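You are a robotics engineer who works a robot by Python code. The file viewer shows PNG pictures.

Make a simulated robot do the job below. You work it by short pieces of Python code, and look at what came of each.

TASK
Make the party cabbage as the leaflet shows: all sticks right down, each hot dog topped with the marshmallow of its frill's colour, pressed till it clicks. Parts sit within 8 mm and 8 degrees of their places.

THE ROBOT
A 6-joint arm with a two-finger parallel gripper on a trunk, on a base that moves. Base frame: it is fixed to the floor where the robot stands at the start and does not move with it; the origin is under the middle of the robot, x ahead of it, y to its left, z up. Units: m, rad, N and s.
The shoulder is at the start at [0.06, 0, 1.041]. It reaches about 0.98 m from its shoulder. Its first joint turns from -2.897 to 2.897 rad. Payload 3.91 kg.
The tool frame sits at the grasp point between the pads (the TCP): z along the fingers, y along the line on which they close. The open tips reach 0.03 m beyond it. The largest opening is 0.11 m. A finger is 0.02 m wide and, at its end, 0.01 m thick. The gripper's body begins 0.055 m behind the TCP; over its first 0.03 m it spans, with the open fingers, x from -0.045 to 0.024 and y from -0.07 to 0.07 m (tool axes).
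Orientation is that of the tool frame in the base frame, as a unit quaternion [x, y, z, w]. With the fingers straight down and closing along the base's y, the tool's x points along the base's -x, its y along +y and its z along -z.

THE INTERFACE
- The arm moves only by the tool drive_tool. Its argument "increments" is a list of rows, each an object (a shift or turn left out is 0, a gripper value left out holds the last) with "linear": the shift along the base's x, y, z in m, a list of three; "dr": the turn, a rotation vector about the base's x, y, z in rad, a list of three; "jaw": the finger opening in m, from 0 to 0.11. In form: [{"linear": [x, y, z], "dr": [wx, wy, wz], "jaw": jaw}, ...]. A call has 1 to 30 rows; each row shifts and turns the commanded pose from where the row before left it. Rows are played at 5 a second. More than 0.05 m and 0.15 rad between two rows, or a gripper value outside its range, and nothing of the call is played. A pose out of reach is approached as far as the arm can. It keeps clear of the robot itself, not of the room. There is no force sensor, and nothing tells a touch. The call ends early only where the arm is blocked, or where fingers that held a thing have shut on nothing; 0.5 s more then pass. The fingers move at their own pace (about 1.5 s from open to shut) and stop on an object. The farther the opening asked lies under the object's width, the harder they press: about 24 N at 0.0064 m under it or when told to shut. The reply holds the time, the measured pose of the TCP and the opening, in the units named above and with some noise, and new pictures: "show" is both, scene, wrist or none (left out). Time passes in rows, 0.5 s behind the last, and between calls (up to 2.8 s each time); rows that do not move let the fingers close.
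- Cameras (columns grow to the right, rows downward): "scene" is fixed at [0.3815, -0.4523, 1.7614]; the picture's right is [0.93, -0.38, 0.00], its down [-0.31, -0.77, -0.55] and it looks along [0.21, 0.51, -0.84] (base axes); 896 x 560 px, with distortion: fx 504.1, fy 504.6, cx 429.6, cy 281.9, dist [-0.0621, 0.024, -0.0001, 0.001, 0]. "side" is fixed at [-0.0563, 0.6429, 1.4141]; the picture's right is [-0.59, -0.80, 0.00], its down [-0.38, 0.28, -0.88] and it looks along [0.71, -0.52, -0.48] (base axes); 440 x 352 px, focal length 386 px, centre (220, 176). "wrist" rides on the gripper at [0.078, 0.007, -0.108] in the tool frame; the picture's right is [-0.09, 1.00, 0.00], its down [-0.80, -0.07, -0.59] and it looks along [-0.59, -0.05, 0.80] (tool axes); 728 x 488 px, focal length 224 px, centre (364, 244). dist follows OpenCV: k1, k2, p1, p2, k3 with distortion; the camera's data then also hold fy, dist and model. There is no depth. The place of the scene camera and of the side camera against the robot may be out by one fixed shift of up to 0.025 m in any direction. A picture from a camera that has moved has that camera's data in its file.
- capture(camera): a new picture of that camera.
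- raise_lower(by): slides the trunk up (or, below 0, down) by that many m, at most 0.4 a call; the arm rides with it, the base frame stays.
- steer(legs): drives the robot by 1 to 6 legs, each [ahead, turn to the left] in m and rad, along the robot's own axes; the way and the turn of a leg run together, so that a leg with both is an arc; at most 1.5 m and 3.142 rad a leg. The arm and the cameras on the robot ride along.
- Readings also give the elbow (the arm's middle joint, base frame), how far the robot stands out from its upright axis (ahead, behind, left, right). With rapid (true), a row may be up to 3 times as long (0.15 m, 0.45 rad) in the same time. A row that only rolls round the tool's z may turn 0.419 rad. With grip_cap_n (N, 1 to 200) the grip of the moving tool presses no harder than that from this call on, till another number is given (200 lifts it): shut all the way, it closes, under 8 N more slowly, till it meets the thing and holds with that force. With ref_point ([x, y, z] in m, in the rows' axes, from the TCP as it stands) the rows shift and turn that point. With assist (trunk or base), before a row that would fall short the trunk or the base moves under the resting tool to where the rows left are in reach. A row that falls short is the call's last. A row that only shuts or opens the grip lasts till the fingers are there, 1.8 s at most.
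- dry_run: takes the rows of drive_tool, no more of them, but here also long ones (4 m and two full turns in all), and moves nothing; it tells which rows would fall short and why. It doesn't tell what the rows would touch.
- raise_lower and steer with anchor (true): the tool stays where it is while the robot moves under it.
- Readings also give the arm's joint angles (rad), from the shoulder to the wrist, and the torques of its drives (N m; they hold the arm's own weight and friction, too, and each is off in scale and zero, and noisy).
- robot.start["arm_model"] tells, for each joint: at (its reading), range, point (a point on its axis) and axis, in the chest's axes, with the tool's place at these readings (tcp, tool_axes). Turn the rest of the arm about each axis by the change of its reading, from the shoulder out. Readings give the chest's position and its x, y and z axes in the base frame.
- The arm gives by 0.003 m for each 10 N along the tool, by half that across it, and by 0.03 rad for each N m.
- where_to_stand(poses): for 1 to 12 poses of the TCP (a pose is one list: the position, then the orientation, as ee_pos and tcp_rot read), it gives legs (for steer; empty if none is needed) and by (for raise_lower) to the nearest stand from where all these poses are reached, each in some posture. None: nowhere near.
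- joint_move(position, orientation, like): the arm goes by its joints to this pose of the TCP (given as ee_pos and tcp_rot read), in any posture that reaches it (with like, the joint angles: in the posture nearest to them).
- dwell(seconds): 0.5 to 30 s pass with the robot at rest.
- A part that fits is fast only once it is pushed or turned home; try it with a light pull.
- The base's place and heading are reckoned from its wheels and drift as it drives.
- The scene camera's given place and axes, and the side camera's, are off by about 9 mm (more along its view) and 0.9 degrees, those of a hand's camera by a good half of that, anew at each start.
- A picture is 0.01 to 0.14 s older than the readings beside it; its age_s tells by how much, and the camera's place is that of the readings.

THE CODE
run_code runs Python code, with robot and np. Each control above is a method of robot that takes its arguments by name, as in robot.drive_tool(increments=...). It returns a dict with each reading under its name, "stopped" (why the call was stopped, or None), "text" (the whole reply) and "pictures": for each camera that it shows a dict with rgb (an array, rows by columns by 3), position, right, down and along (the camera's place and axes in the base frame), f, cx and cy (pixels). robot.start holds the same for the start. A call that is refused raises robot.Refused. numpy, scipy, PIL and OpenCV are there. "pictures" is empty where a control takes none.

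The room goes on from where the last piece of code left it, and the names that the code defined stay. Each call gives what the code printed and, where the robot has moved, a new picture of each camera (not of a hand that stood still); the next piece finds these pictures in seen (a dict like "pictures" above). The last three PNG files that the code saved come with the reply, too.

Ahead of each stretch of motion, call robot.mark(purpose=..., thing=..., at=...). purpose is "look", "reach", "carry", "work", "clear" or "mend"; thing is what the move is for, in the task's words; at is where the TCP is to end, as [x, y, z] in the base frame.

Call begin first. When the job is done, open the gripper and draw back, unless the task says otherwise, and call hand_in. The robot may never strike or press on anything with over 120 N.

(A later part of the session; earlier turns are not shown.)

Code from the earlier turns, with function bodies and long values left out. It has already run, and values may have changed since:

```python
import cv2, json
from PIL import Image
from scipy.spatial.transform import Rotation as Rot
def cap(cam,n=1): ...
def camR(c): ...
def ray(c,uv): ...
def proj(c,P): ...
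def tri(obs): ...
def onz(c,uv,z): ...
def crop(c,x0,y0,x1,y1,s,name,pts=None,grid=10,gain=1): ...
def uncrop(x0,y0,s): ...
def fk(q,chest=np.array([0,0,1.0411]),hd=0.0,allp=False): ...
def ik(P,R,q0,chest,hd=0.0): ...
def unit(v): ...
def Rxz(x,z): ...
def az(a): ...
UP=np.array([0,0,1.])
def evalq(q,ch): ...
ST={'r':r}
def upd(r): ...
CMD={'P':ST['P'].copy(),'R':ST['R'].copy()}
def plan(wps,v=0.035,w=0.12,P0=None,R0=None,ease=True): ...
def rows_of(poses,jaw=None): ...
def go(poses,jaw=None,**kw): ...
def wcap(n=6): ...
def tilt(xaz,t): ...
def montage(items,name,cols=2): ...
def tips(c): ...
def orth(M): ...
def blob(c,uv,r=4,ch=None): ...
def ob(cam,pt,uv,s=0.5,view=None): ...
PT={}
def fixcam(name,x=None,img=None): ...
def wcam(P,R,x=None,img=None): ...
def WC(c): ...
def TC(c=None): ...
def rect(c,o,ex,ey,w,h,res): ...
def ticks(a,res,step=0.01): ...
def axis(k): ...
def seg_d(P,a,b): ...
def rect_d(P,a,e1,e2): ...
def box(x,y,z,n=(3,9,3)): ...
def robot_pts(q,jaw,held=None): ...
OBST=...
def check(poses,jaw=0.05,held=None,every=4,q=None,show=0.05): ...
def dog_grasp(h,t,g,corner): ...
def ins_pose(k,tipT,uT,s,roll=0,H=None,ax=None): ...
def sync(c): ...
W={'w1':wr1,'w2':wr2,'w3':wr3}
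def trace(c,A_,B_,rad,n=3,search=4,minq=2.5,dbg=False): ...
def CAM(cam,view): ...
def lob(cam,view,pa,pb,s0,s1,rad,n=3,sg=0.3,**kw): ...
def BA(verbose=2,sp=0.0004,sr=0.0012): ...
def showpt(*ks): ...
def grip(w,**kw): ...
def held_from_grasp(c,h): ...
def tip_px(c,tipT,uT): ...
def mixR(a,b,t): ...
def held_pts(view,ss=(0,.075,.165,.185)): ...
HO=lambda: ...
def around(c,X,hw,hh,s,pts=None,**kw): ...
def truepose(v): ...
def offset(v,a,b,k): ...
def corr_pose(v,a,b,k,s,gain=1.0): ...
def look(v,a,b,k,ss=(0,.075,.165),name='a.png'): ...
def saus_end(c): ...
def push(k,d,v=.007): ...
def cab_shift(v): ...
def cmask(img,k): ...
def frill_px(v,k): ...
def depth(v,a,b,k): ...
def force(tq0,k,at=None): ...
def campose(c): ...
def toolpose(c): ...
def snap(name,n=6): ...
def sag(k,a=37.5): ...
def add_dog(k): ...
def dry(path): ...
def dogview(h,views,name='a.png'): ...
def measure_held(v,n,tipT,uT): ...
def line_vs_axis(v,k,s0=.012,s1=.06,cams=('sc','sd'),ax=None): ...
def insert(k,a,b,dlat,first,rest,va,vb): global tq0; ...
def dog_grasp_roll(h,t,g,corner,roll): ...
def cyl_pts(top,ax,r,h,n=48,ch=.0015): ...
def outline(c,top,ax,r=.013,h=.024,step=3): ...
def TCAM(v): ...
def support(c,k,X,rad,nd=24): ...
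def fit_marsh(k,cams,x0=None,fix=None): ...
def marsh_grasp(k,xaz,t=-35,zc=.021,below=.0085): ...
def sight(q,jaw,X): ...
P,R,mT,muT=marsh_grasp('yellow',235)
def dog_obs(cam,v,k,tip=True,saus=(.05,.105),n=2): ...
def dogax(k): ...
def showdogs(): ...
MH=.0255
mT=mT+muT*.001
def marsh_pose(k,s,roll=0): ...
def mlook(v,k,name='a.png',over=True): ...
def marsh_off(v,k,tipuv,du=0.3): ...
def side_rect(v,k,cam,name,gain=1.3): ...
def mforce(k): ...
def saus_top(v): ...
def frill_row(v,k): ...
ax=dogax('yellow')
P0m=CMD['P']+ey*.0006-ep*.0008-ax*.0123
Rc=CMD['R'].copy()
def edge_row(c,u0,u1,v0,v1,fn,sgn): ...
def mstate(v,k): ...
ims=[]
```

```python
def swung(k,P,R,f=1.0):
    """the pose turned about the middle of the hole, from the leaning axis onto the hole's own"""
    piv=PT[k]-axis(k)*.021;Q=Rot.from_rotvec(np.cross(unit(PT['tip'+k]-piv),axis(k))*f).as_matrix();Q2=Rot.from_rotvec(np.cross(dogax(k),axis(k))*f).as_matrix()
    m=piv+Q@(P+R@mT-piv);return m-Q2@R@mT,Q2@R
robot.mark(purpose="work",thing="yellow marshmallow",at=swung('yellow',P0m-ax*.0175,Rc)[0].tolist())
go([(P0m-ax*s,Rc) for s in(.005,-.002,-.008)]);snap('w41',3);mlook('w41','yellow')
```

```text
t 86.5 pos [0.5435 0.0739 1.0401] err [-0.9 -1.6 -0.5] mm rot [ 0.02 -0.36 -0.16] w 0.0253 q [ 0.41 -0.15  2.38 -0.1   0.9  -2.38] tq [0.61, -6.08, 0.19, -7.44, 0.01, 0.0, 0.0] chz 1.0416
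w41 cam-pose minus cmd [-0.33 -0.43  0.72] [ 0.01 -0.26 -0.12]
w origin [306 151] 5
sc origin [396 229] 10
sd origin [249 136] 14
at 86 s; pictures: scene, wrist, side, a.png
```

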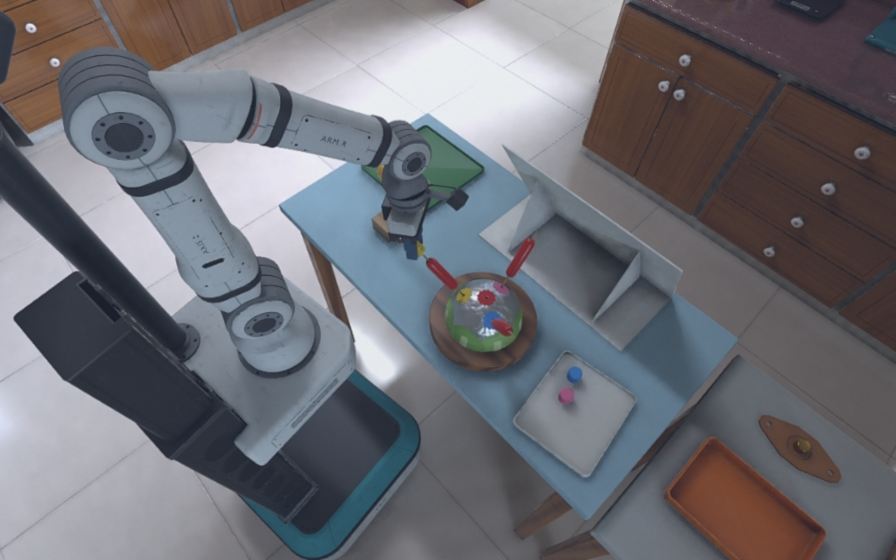

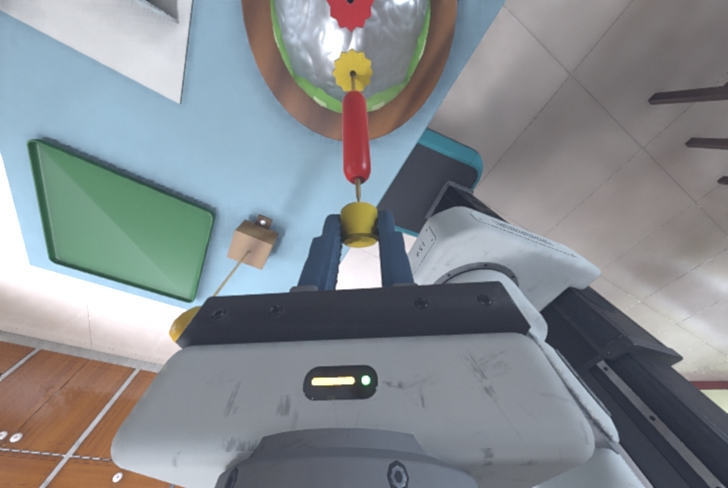

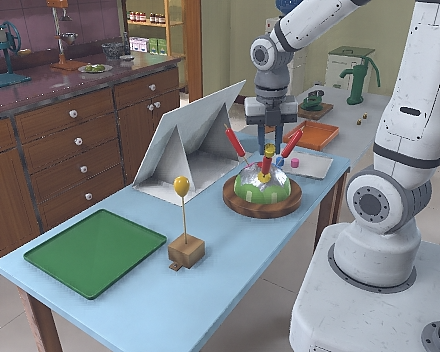

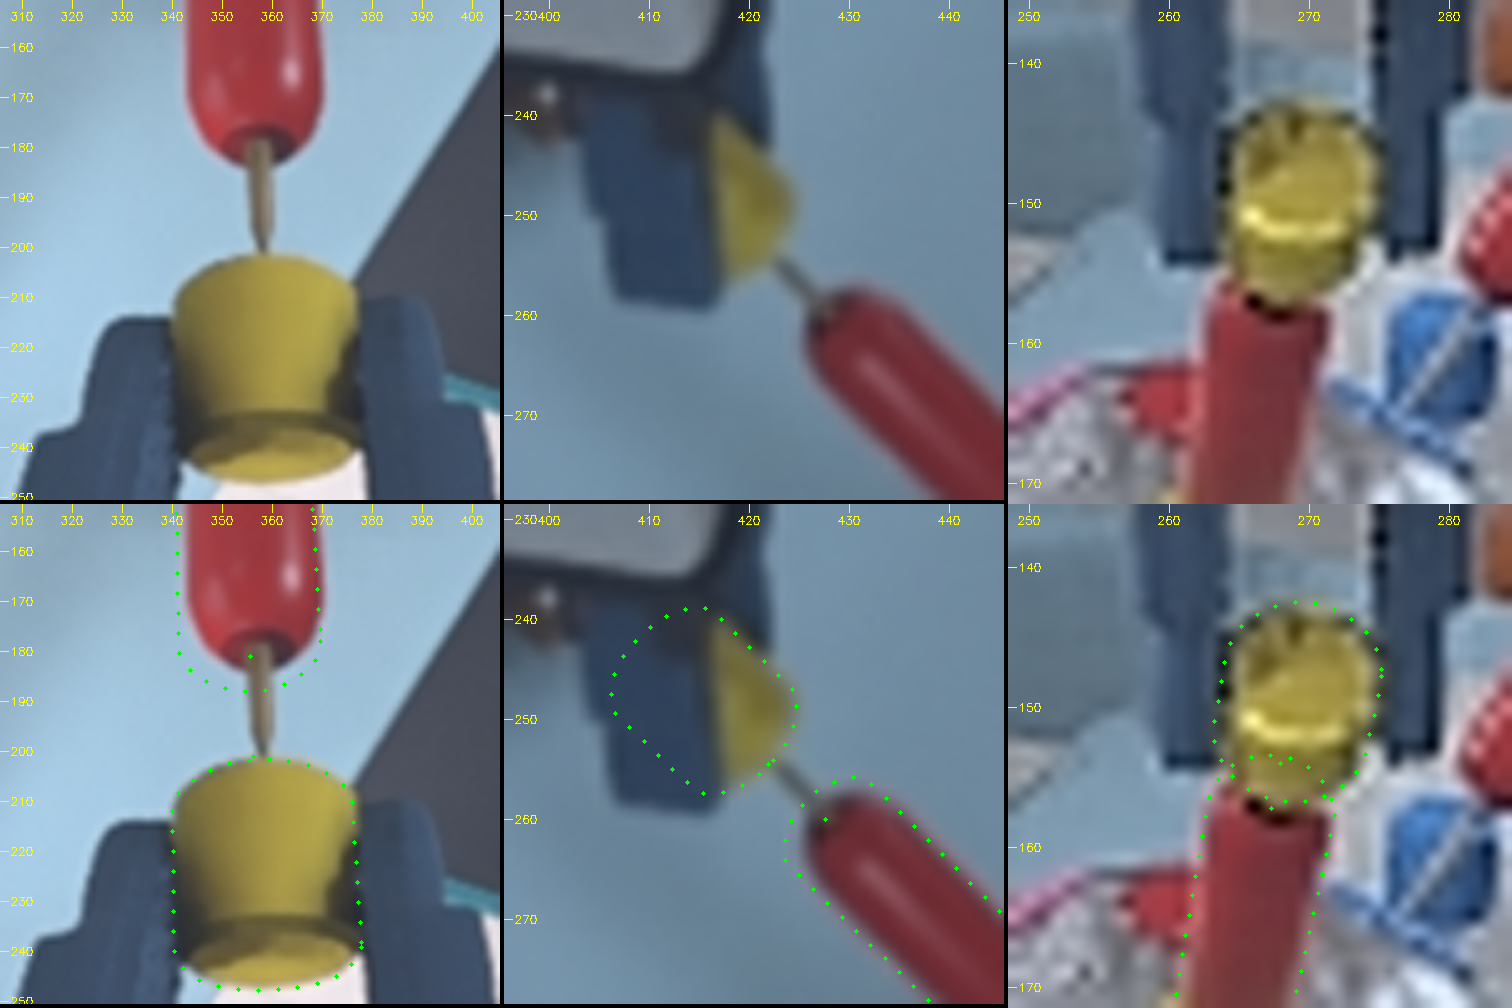

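```python
MP=lambda k,s,f=.85:swung(k,P0m-dogax(k)*s,Rc,f)
go([MP('yellow',s,f) for s,f in((-.003,0),(.002,0),(.007,0),(.011,.25),(.014,.6),(.016,.85))]);snap('w42',3);mstate('w42','yellow')
go([MP('yellow',s) for s in(.019,.022,.025,.027)]);snap('w43',3);mstate('w43','yellow')
def strip(vs,name='a.png'):
    ims=[]
    for v in vs:
        a=rect(TC(W[v]),mT+muT*.05,-muT,np.array([0,1.,0]),.18,.03,.000125);a=np.ascontiguousarray(np.clip(a*1.2,0,255).astype(np.uint8))
        for x in(400,1120): cv2.line(a,(x,0),(x,300),(255,255,255),1)
        for x in range(0,1440,20): a[120,x:x+3]=255;a[32,x:x+3]=255;a[208,x:x+3]=255
        ims.append(a)
    Image.fromarray(np.vstack(ims)).save(name)
strip(('w39','w42','w43'))
```

```text
t 88.2 pos [0.5611 0.0615 1.025 ] err [-0.4 -0.4 -1.2] mm rot [ 0.02 -0.3   0.09] w 0.0253 q [ 0.48 -0.07  2.35 -0.06  0.88 -2.47] tq [0.16, -7.43, 0.44, -7.79, -0.06, -0.06, 0.04] chz 1.0416
w42 cam-pose minus cmd [-0.32  0.54 -0.81] [-0.03 -0.23  0.02]
w42 F -0.8 | sausage lower end row 111.01 | marshmallow top row 246.95 | red hole [350.27  17.95]
t 89.2 pos [0.5615 0.0607 1.0256] err [-4.9  2.9  8.3] mm rot [ 0.34 -0.05 -0.03] w 0.0253 q [ 0.49 -0.06  2.34 -0.05  0.88 -2.48] tq [2.96, -0.38, 0.2, -5.57, -1.79, -2.71, 0.11] chz 1.0413
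w43 cam-pose minus cmd [-5.11  3.17  7.91] [ 0.3  -0.14 -0.  ]
w43 F 24.1 | sausage lower end row 110.98 | marshmallow top row 246.95 | red hole [350.57  17.25]
at 89 s; pictures: scene, wrist, side, a.png
```

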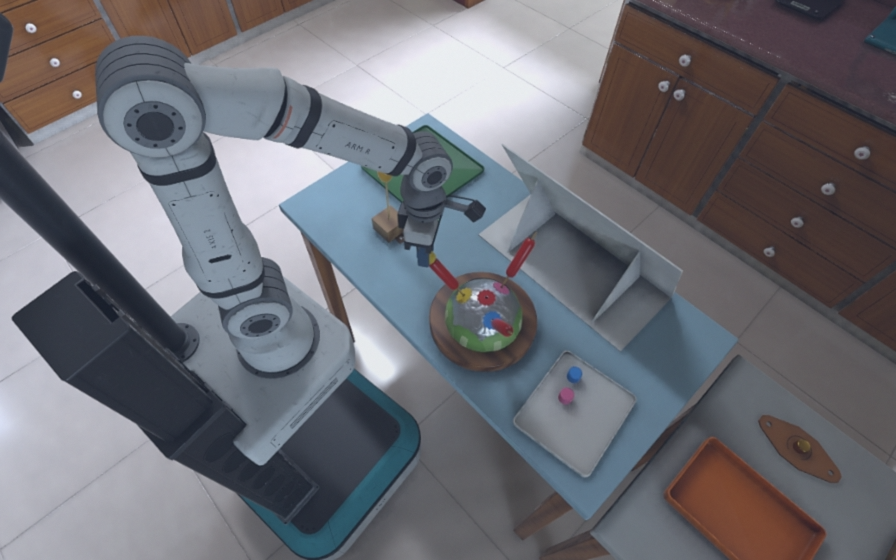

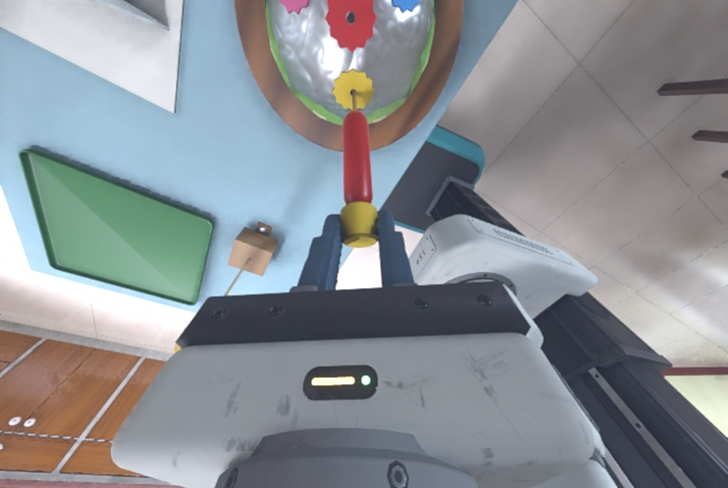

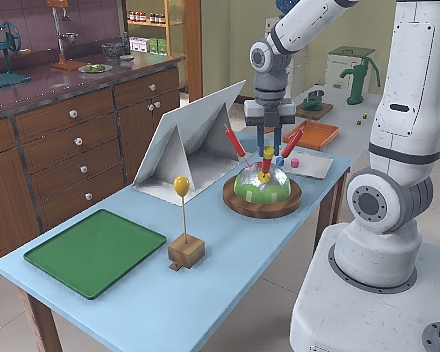

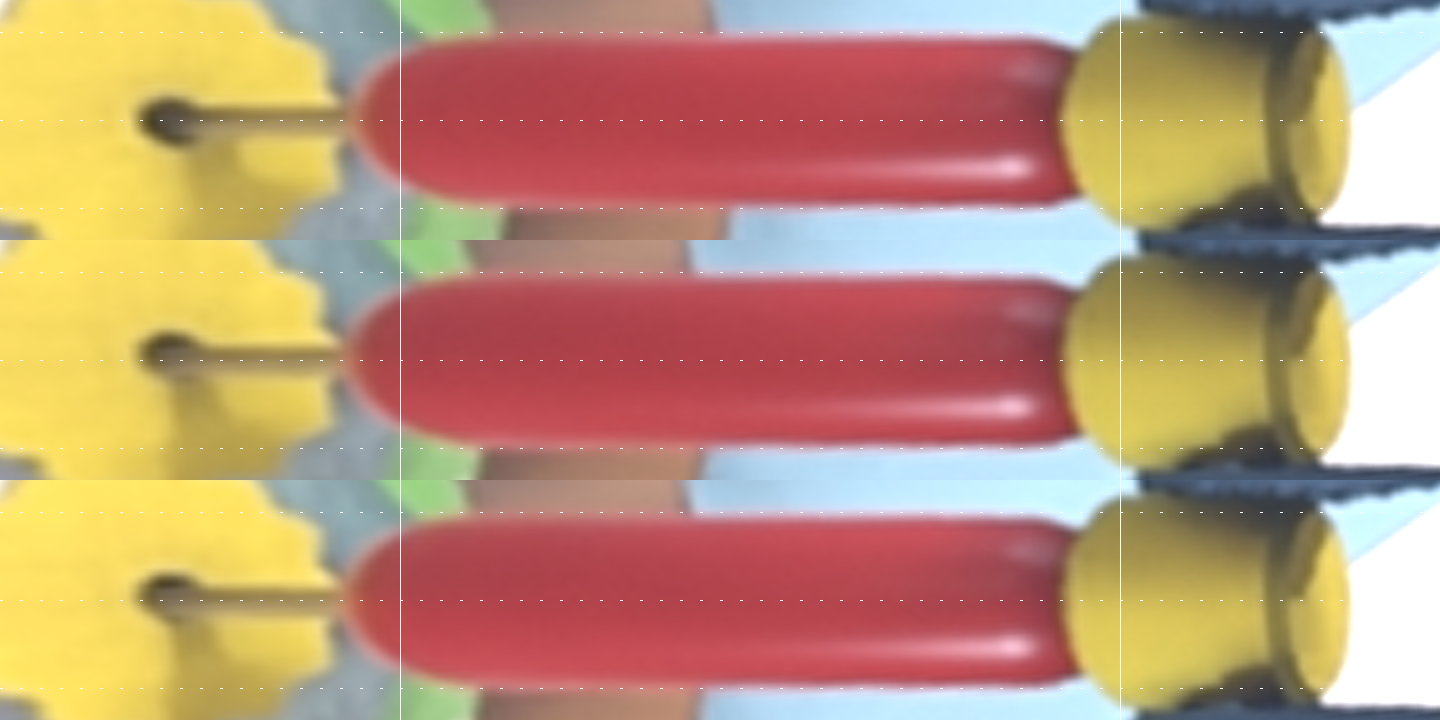

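```python
go([MP('yellow',s) for s in(.022,.018,.016,.014,.0125)]);snap('w44',3);mstate('w44','yellow')
strip(('w42','w43','w44'))
```

```text
t 90.7 pos [0.5602 0.0625 1.0293] err [ 0.3 -0.7  0.2] mm rot [ 0.09 -0.09 -0.03] w 0.0253 q [ 0.48 -0.08  2.34 -0.05  0.9  -2.47] tq [-0.02, -8.28, 0.13, -8.29, -0.12, -0.12, 0.08] chz 1.0411
w44 cam-pose minus cmd [-1.54 -0.17 -0.25] [ 0.12 -0.06 -0.15]
w44 F -0.5 | sausage lower end row 111.15 | marshmallow top row 247.02 | red hole [349.89  13.89]
at 91 s; pictures: scene, wrist, side, a.png
```

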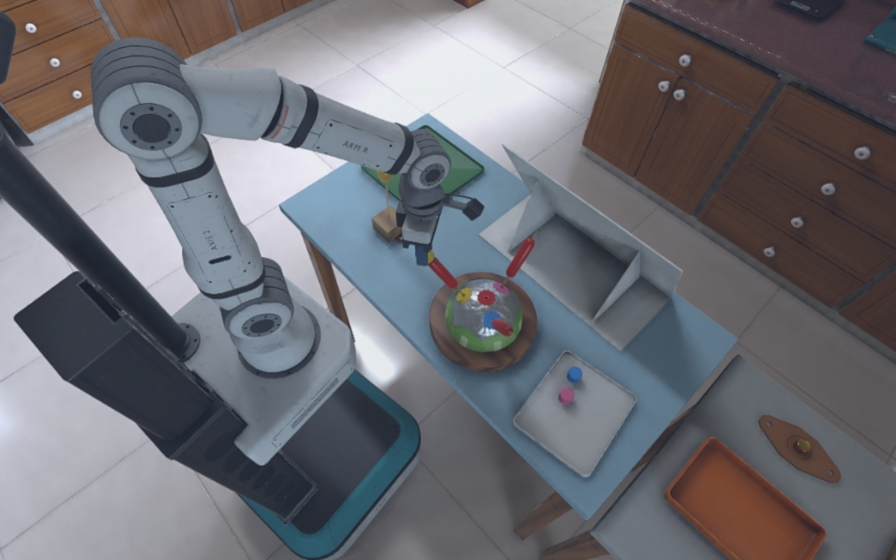

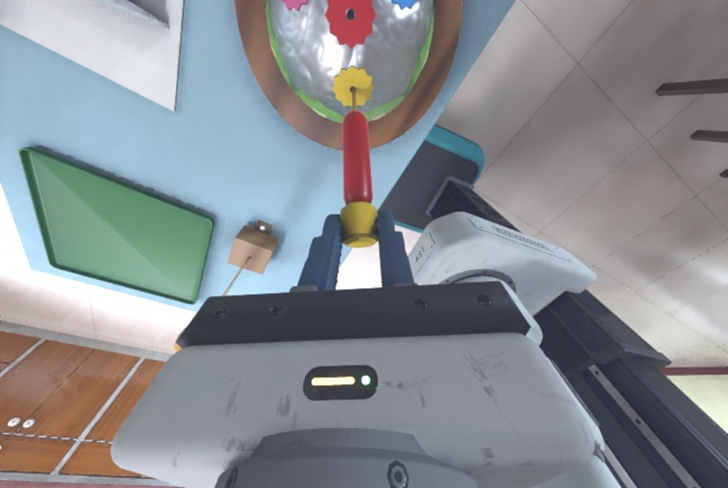

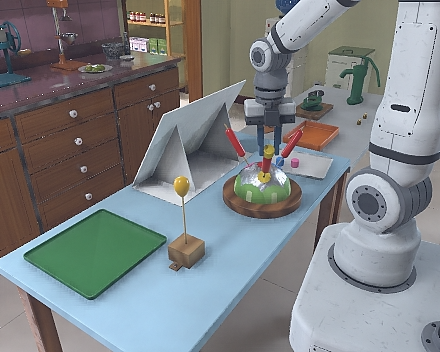

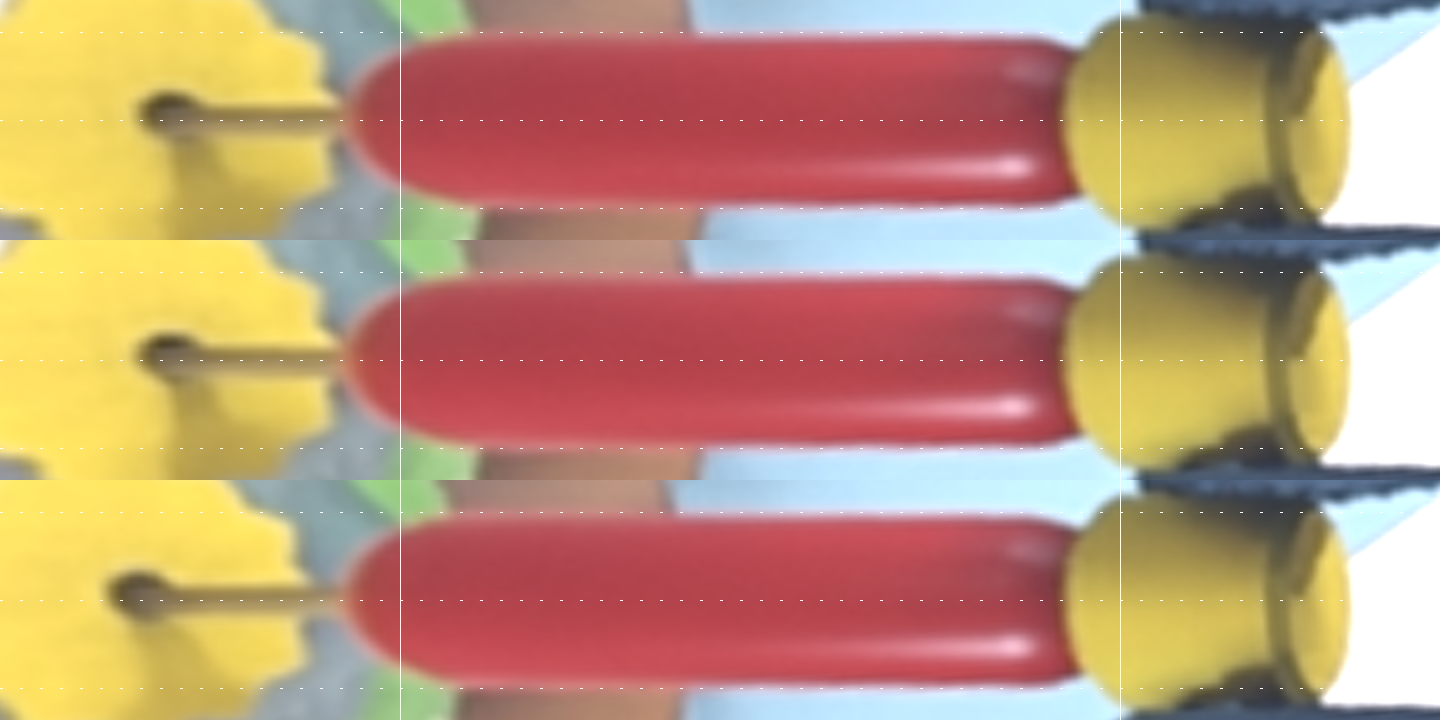

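```python
go([MP('yellow',s) for s in(.016,.018)]);snap('w45',2);mstate('w45','yellow')
def add_marsh(k): OBST['dog_'+k]=lambda P,k=k,a=PT['foot'+k].copy(),d=dogax(k).copy():np.minimum(seg_d(P,a+d*.04,a+d*.11)-.011,seg_d(P,a+d*.125,a+d*.138)-.0145)
add_marsh('yellow')
mTy=mT.copy()
P,R,mT2,muT2=marsh_grasp('pink',228);pre=P+UP*.04
Pc,Rc2=CMD['P'].copy(),CMD['R'].copy()
wps=[(Pc+UP*.055,Rc2),((.58,-.02,1.105),mixR(Rc2,R,.25)),((.65,-.17,1.105),mixR(Rc2,R,.62)),((.715,-.24,1.03),mixR(Rc2,R,.88)),(pre+UP*.04,R),(pre,R)]
path=plan(wps,v=.036,w=.13)
q=check(path+[(P,R)],.046);print(len(path))
d=robot.dry_run(increments=rows_of(path))['text'];print(d);assert 'every row' in d
robot.mark(purpose="clear",thing="yellow marshmallow",at=wps[0][0].tolist())
grip(.046);snap('w46',4);mstate('w46','yellow');strip(('w44','w45','w46'))
```

```text
t 91.2 pos [0.5609 0.0615 1.0247] err [-1.5  0.3  0.1] mm rot [ 0.06 -0.19  0.08] w 0.0253 q [ 0.48 -0.06  2.34 -0.06  0.88 -2.48] tq [1.36, -6.62, 0.36, -7.9, -0.36, -0.58, -0.02] chz 1.0412
w45 cam-pose minus cmd [-2.07  0.65  0.16] [ 0.1 -0.2  0. ]
w45 F 4.1 | sausage lower end row 110.98 | marshmallow top row 246.99 | red hole [350.6   16.82]
0 [0.5624 0.0612 1.0424] [ 0.48 -0.08  2.31 -0.06  0.94 -2.48]  
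4 [ 0.5775 -0.0083  1.1012] [ 0.78 -0.09  2.14  0.11  1.14 -2.51]  
8 [ 0.6278 -0.1224  1.105 ] [ 1.1   0.14  1.89  0.31  1.23 -2.42]  
12 [ 0.6929 -0.2162  1.0555] [ 1.24  0.43  1.67  0.52  1.21 -2.18]  
16 [ 0.7249 -0.2441  0.9316] [ 1.28  0.66  1.69  0.75  0.98 -2.14]  
19 [ 0.7264 -0.2447  0.8382] [ 1.28  0.82  1.7   0.85  0.86 -2.27]  
  near: fing-table 6@19, fing-dog_yellow 9@0, fing-dog_blue 47@11
19
every row is in reach
t 92.0 w 0.0462 None [-0.07, -8.36, 0.27, -7.03, -0.14, -0.02, 0.05]
w46 cam-pose minus cmd [ 0.03  0.   -0.46] [ 0.08 -0.2   0.02]
w46 F -1.0 | sausage lower end row 115.08 | marshmallow top row 250.88 | red hole [350.82  18.45]
at 92 s; pictures: scene, wrist, side, a.png
```

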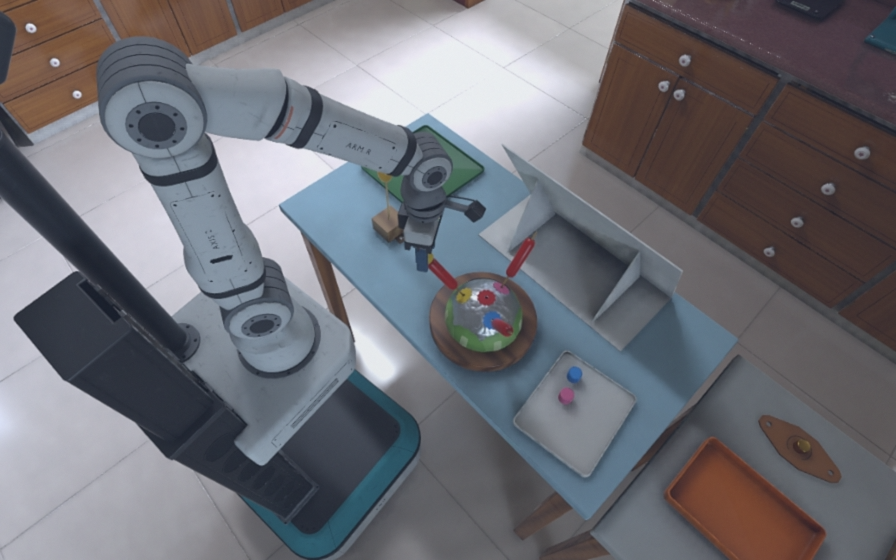

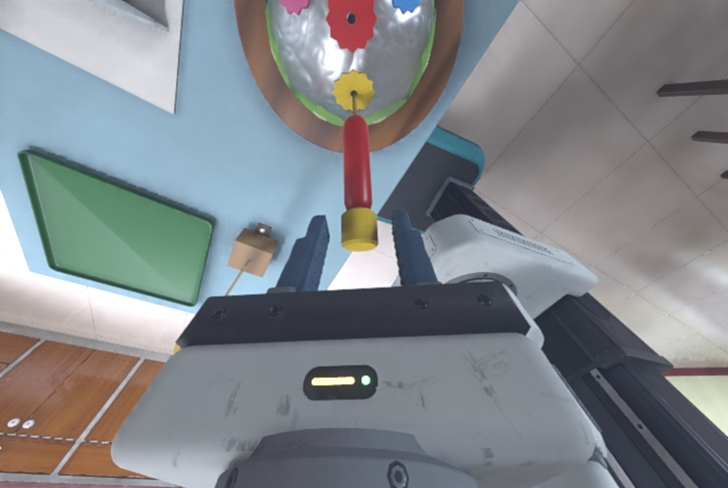

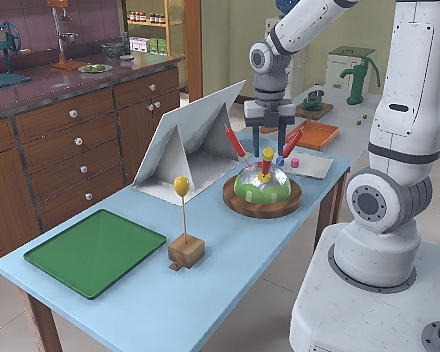

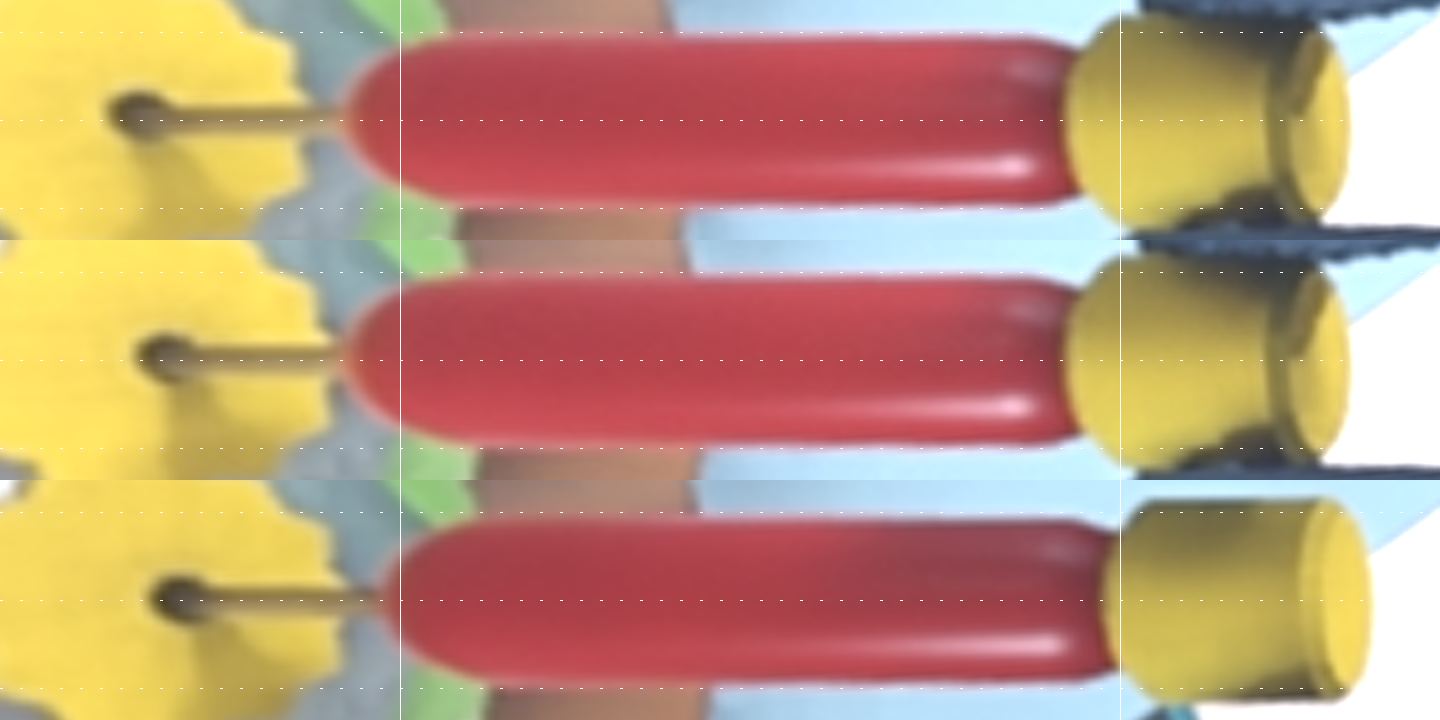

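```python
go(path[:7]);snap('w47')
robot.mark(purpose="reach",thing="pink marshmallow",at=P.tolist())
go(path[7:]);snap('w48')
c=CAM('w','w48');crop(c,290,130,430,270,6,'b.png',pts=np.vstack([outline(c,PT['m'+k],UP,h=MH) for k in('pink','blue')]))
def dogstrip(items,name='a.png'):
    ims=[]
    for cam,v,k in items:
        c=CAM(cam,v);o=PT['foot'+k]+dogax(k)*.07;a=rect(c,o,dogax(k),unit(np.cross(dogax(k),o-c['position'])),.18,.032,.000125);a=np.ascontiguousarray(np.clip(a*1.15,0,255).astype(np.uint8))
        for x in(160,388,1108): cv2.line(a,(x,0),(x,300),(255,255,255),1)
        for x in range(0,1440,20): a[128,x:x+3]=255
        ims.append(a)
    Image.fromarray(np.vstack(ims)).save(name)
dogstrip([('w','w33','yellow'),('w','w47','yellow'),('sc','w33','yellow'),('sc','w47','yellow'),('sc','w46','yellow')])
```

```text
t 94.1 pos [ 0.6009 -0.0651  1.1055] err [ 0.4 -1.3  0.5] mm rot [-0.11 -0.26 -0.08] w 0.0462 q [ 0.96  0.01  2.03  0.22  1.18 -2.49] tq [-0.23, -10.73, 0.58, -7.97, 0.27, 0.11, -0.03] chz 1.0411
w47 cam-pose minus cmd [-0.45 -1.03  0.58] [-0.08 -0.31 -0.17]
t 97.1 pos [ 0.7242 -0.2445  0.8789] err [-2.2  0.2  0.7] mm rot [-0.23 -0.11 -0.1 ] w 0.0462 q [ 1.28  0.75  1.71  0.81  0.91 -2.21] tq [0.0, -23.44, 0.3, -6.05, 0.33, 0.31, 0.06] chz 1.0411
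w48 cam-pose minus cmd [-1.09  1.45 -0.31] [-0.13 -0.08 -0.01]
at 97 s; pictures: scene, wrist, side, b.png, a.png
```

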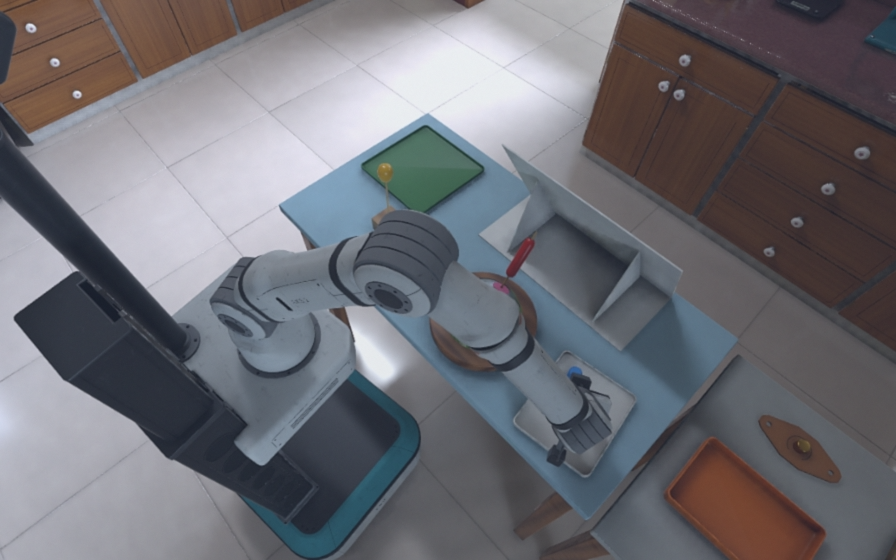

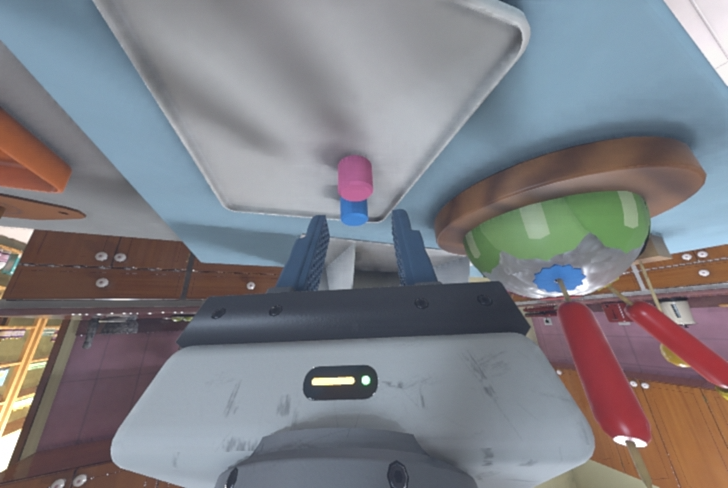

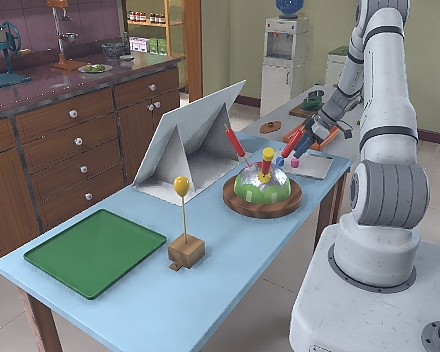

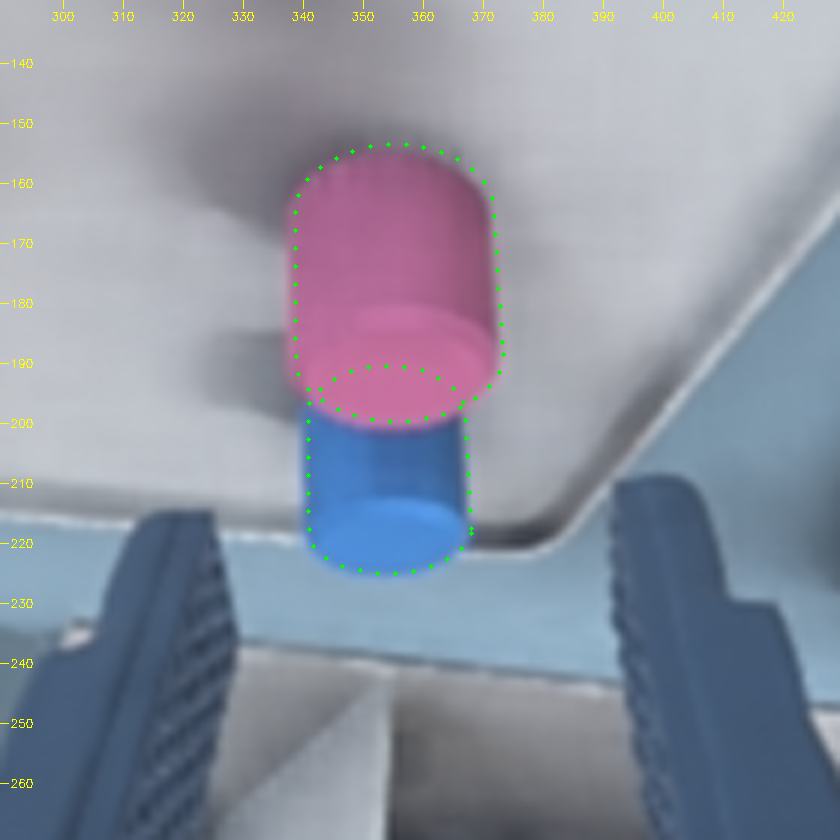

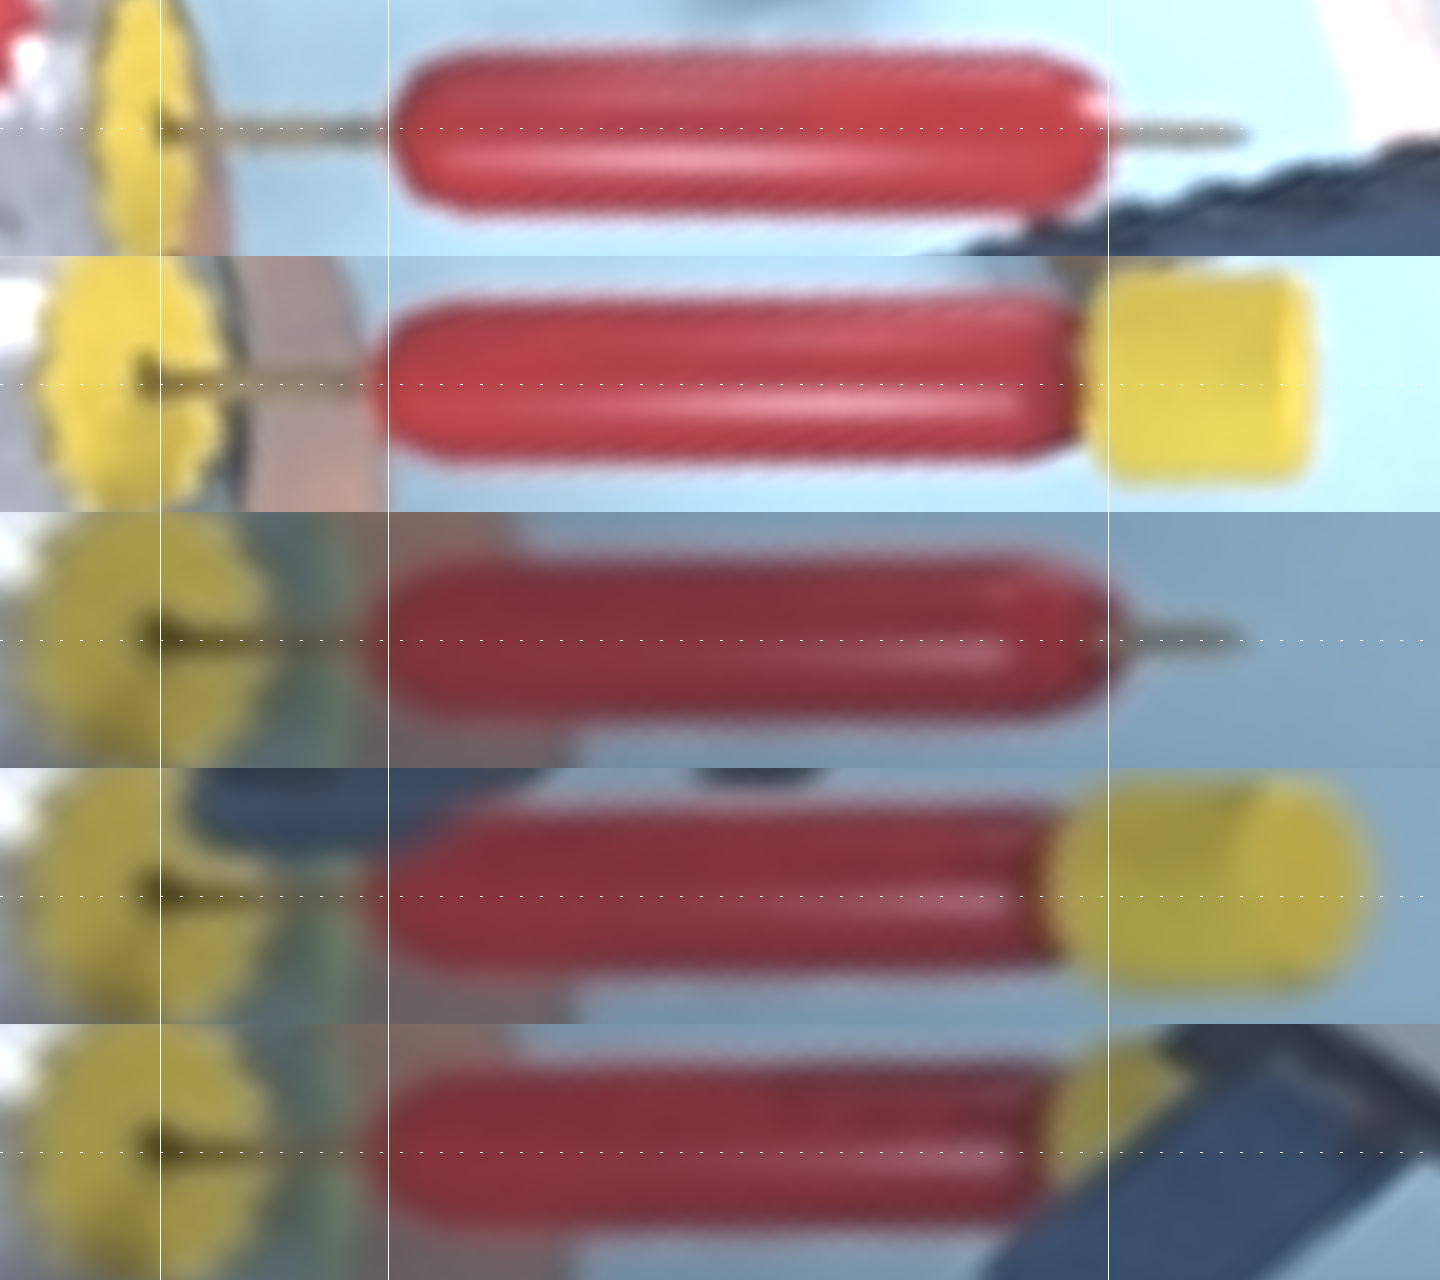

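```python
P=P-R[:,1]*.0006
go(plan([(P,R)],v=0.018));grip(0.0);snap('w49',4)
mT,muT=mT2.copy(),muT2.copy();print(mT,mTy)
c=TC(W['w49']);crop(c,320,180,400,260,8,'a.png',pts=outline(c,mT-muT*MH,-muT,h=MH))
held=(np.array([mT-muT*.013]),.018)
Pg,Rg=CMD['P'].copy(),CMD['R'].copy();roll=0
Ph,Rh=marsh_pose('pink',.011,roll);P2,_=marsh_pose('pink',.02,roll)
path=plan([(Pg+UP*.06,Rg),((.735,-.21,1.04),mixR(Rg,Rh,.45)),((.76,-.09,1.09),mixR(Rg,Rh,.9)),(P2+UP*.025,Rh),(Ph,Rh)],v=.032,w=.12)
q=check(path,.026,held);print(len(path))
d=robot.dry_run(increments=rows_of(path))['text'];print(d)
```

```text
t 98.3 pos [ 0.7265 -0.2451  0.8389] err [-0.3  0.   0.7] mm rot [-0.23 -0.11 -0.1 ] w 0.0462 q [ 1.28  0.82  1.7   0.85  0.86 -2.28] tq [0.01, -23.93, 0.13, -5.7, 0.37, 0.34, 0.07] chz 1.0411
t 99.2 w 0.027 None [0.21, -23.79, 0.28, -5.95, 0.33, 0.4, 0.05]
w49 cam-pose minus cmd [-0.14 -0.2  -1.02] [-0.13 -0.   -0.04]
[0.0098 0.     0.0349] [ 0.0095 -0.      0.0345]
0 [ 0.7268 -0.2451  0.854 ] [ 1.28  0.79  1.7   0.84  0.88 -2.25]  
4 [ 0.7314 -0.2254  0.9781] [ 1.2   0.54  1.71  0.57  0.93 -1.76]  
8 [ 0.7468 -0.1532  1.0637] [ 0.97  0.38  1.66  0.19  1.04 -1.09]  
12 [ 0.7767 -0.036   1.0843] [ 0.69  0.38  1.59 -0.01  1.18 -0.58]  
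16 [0.7946 0.0363 1.0443] [ 0.54  0.45  1.59 -0.03  1.13 -0.4 ]  
  near: held-dog_pink -2@16, fing-dog_pink 10@16, held-table 13@0, fing-table 22@0, body-leaf 34@16, fing-leaf 43@15, held-leaf 47@15
17
every row is in reach
at 99 s; pictures: scene, wrist, side, a.png
```

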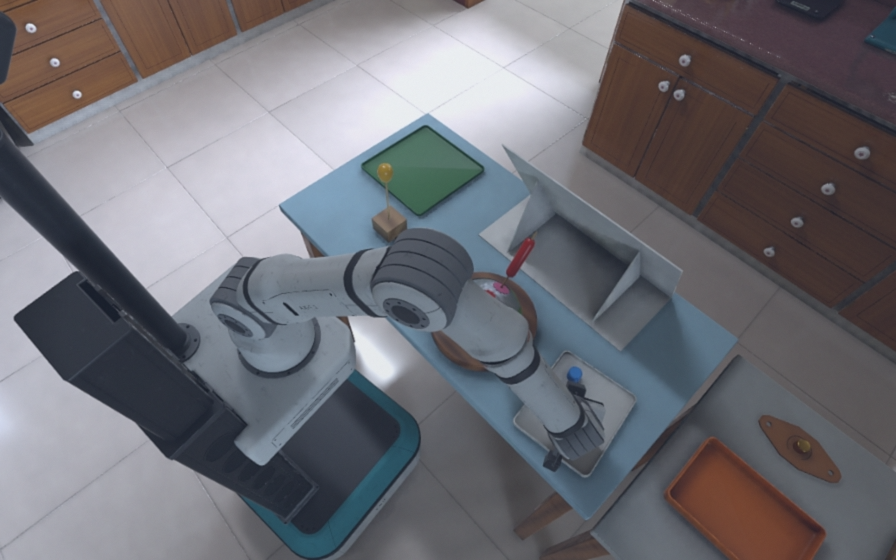

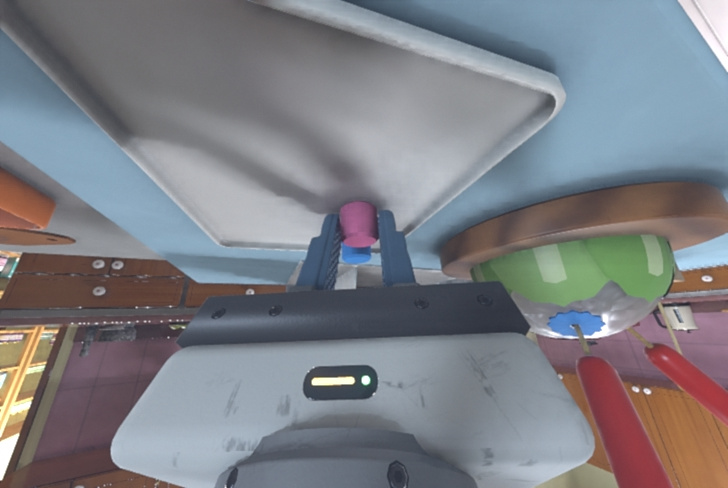

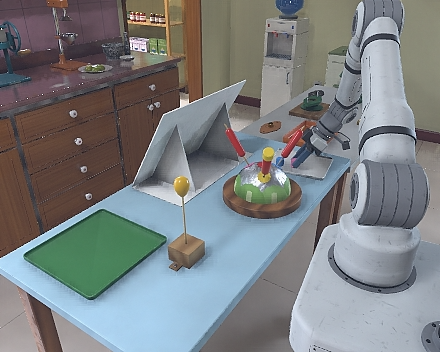

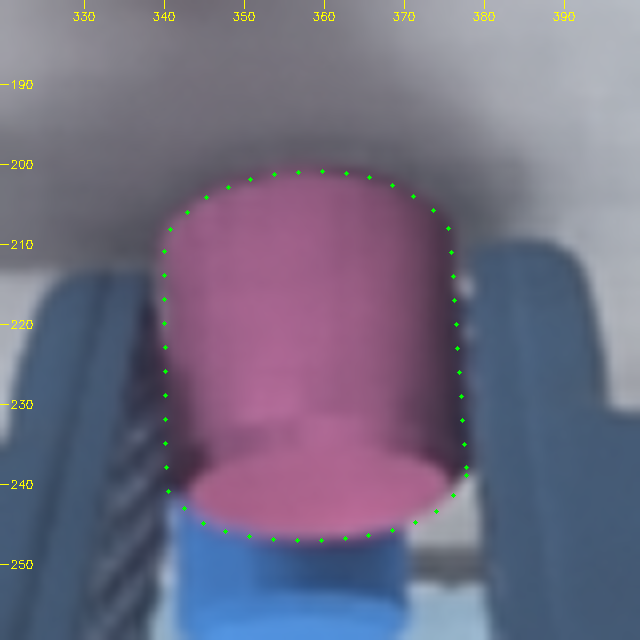

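```python
robot.mark(purpose="carry",thing="pink marshmallow",at=Ph.tolist())
go([(Pg,Rg)]+path[:2],jaw=0.0);snap('w50',3)
fnp=lambda a:a[...,0]-a[...,1]
t0,t1=edge_row(W['w49'],353,364,238,262,fnp,-1),edge_row(W['w50'],353,364,238,262,fnp,-1);print(t0,t1)
if abs(t0-t1)<1.5 and ST['r']['gripper_width']>.022:
    go(path[2:]);snap('w51');mlook('w51','pink')
    Image.fromarray(np.vstack([side_rect('w51','pink',cam,'') for cam in('sc','sd','w')])).save('b.png')
```

```text
t 100.3 pos [ 0.726  -0.2445  0.8852] err [-0.9  0.5 -0.4] mm rot [-0.12 -0.06  0.04] w 0.027 q [ 1.28  0.74  1.7   0.8   0.92 -2.2 ] tq [0.43, -22.91, 0.29, -6.68, 0.52, 0.48, -0.03] chz 1.0411
w50 cam-pose minus cmd [-0.47 -0.91 -0.66] [ 0.01 -0.03 -0.01]
247.03532820975133 246.85096487906273
t 103.6 pos [0.7948 0.0364 1.0443] err [0.2 0.1 0. ] mm rot [-0.16  0.08 -0.03] w 0.027 q [ 0.54  0.45  1.59 -0.03  1.14 -0.39] tq [0.55, -19.74, 0.55, -8.57, 0.01, 0.06, -0.03] chz 1.0411
w51 cam-pose minus cmd [-0.18  1.15  1.42] [-0.18  0.21 -0.03]
w origin [307 145] 5
sc origin [510 206] 10
sd origin [205 105] 14
sc picture down = 0.95 y + -0.32 in-plane
sd picture down = 0.61 y + 0.79 in-plane
w picture down = 1.00 y + 0.08 in-plane
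at 104 s; pictures: scene, wrist, side, a.png, b.png
```

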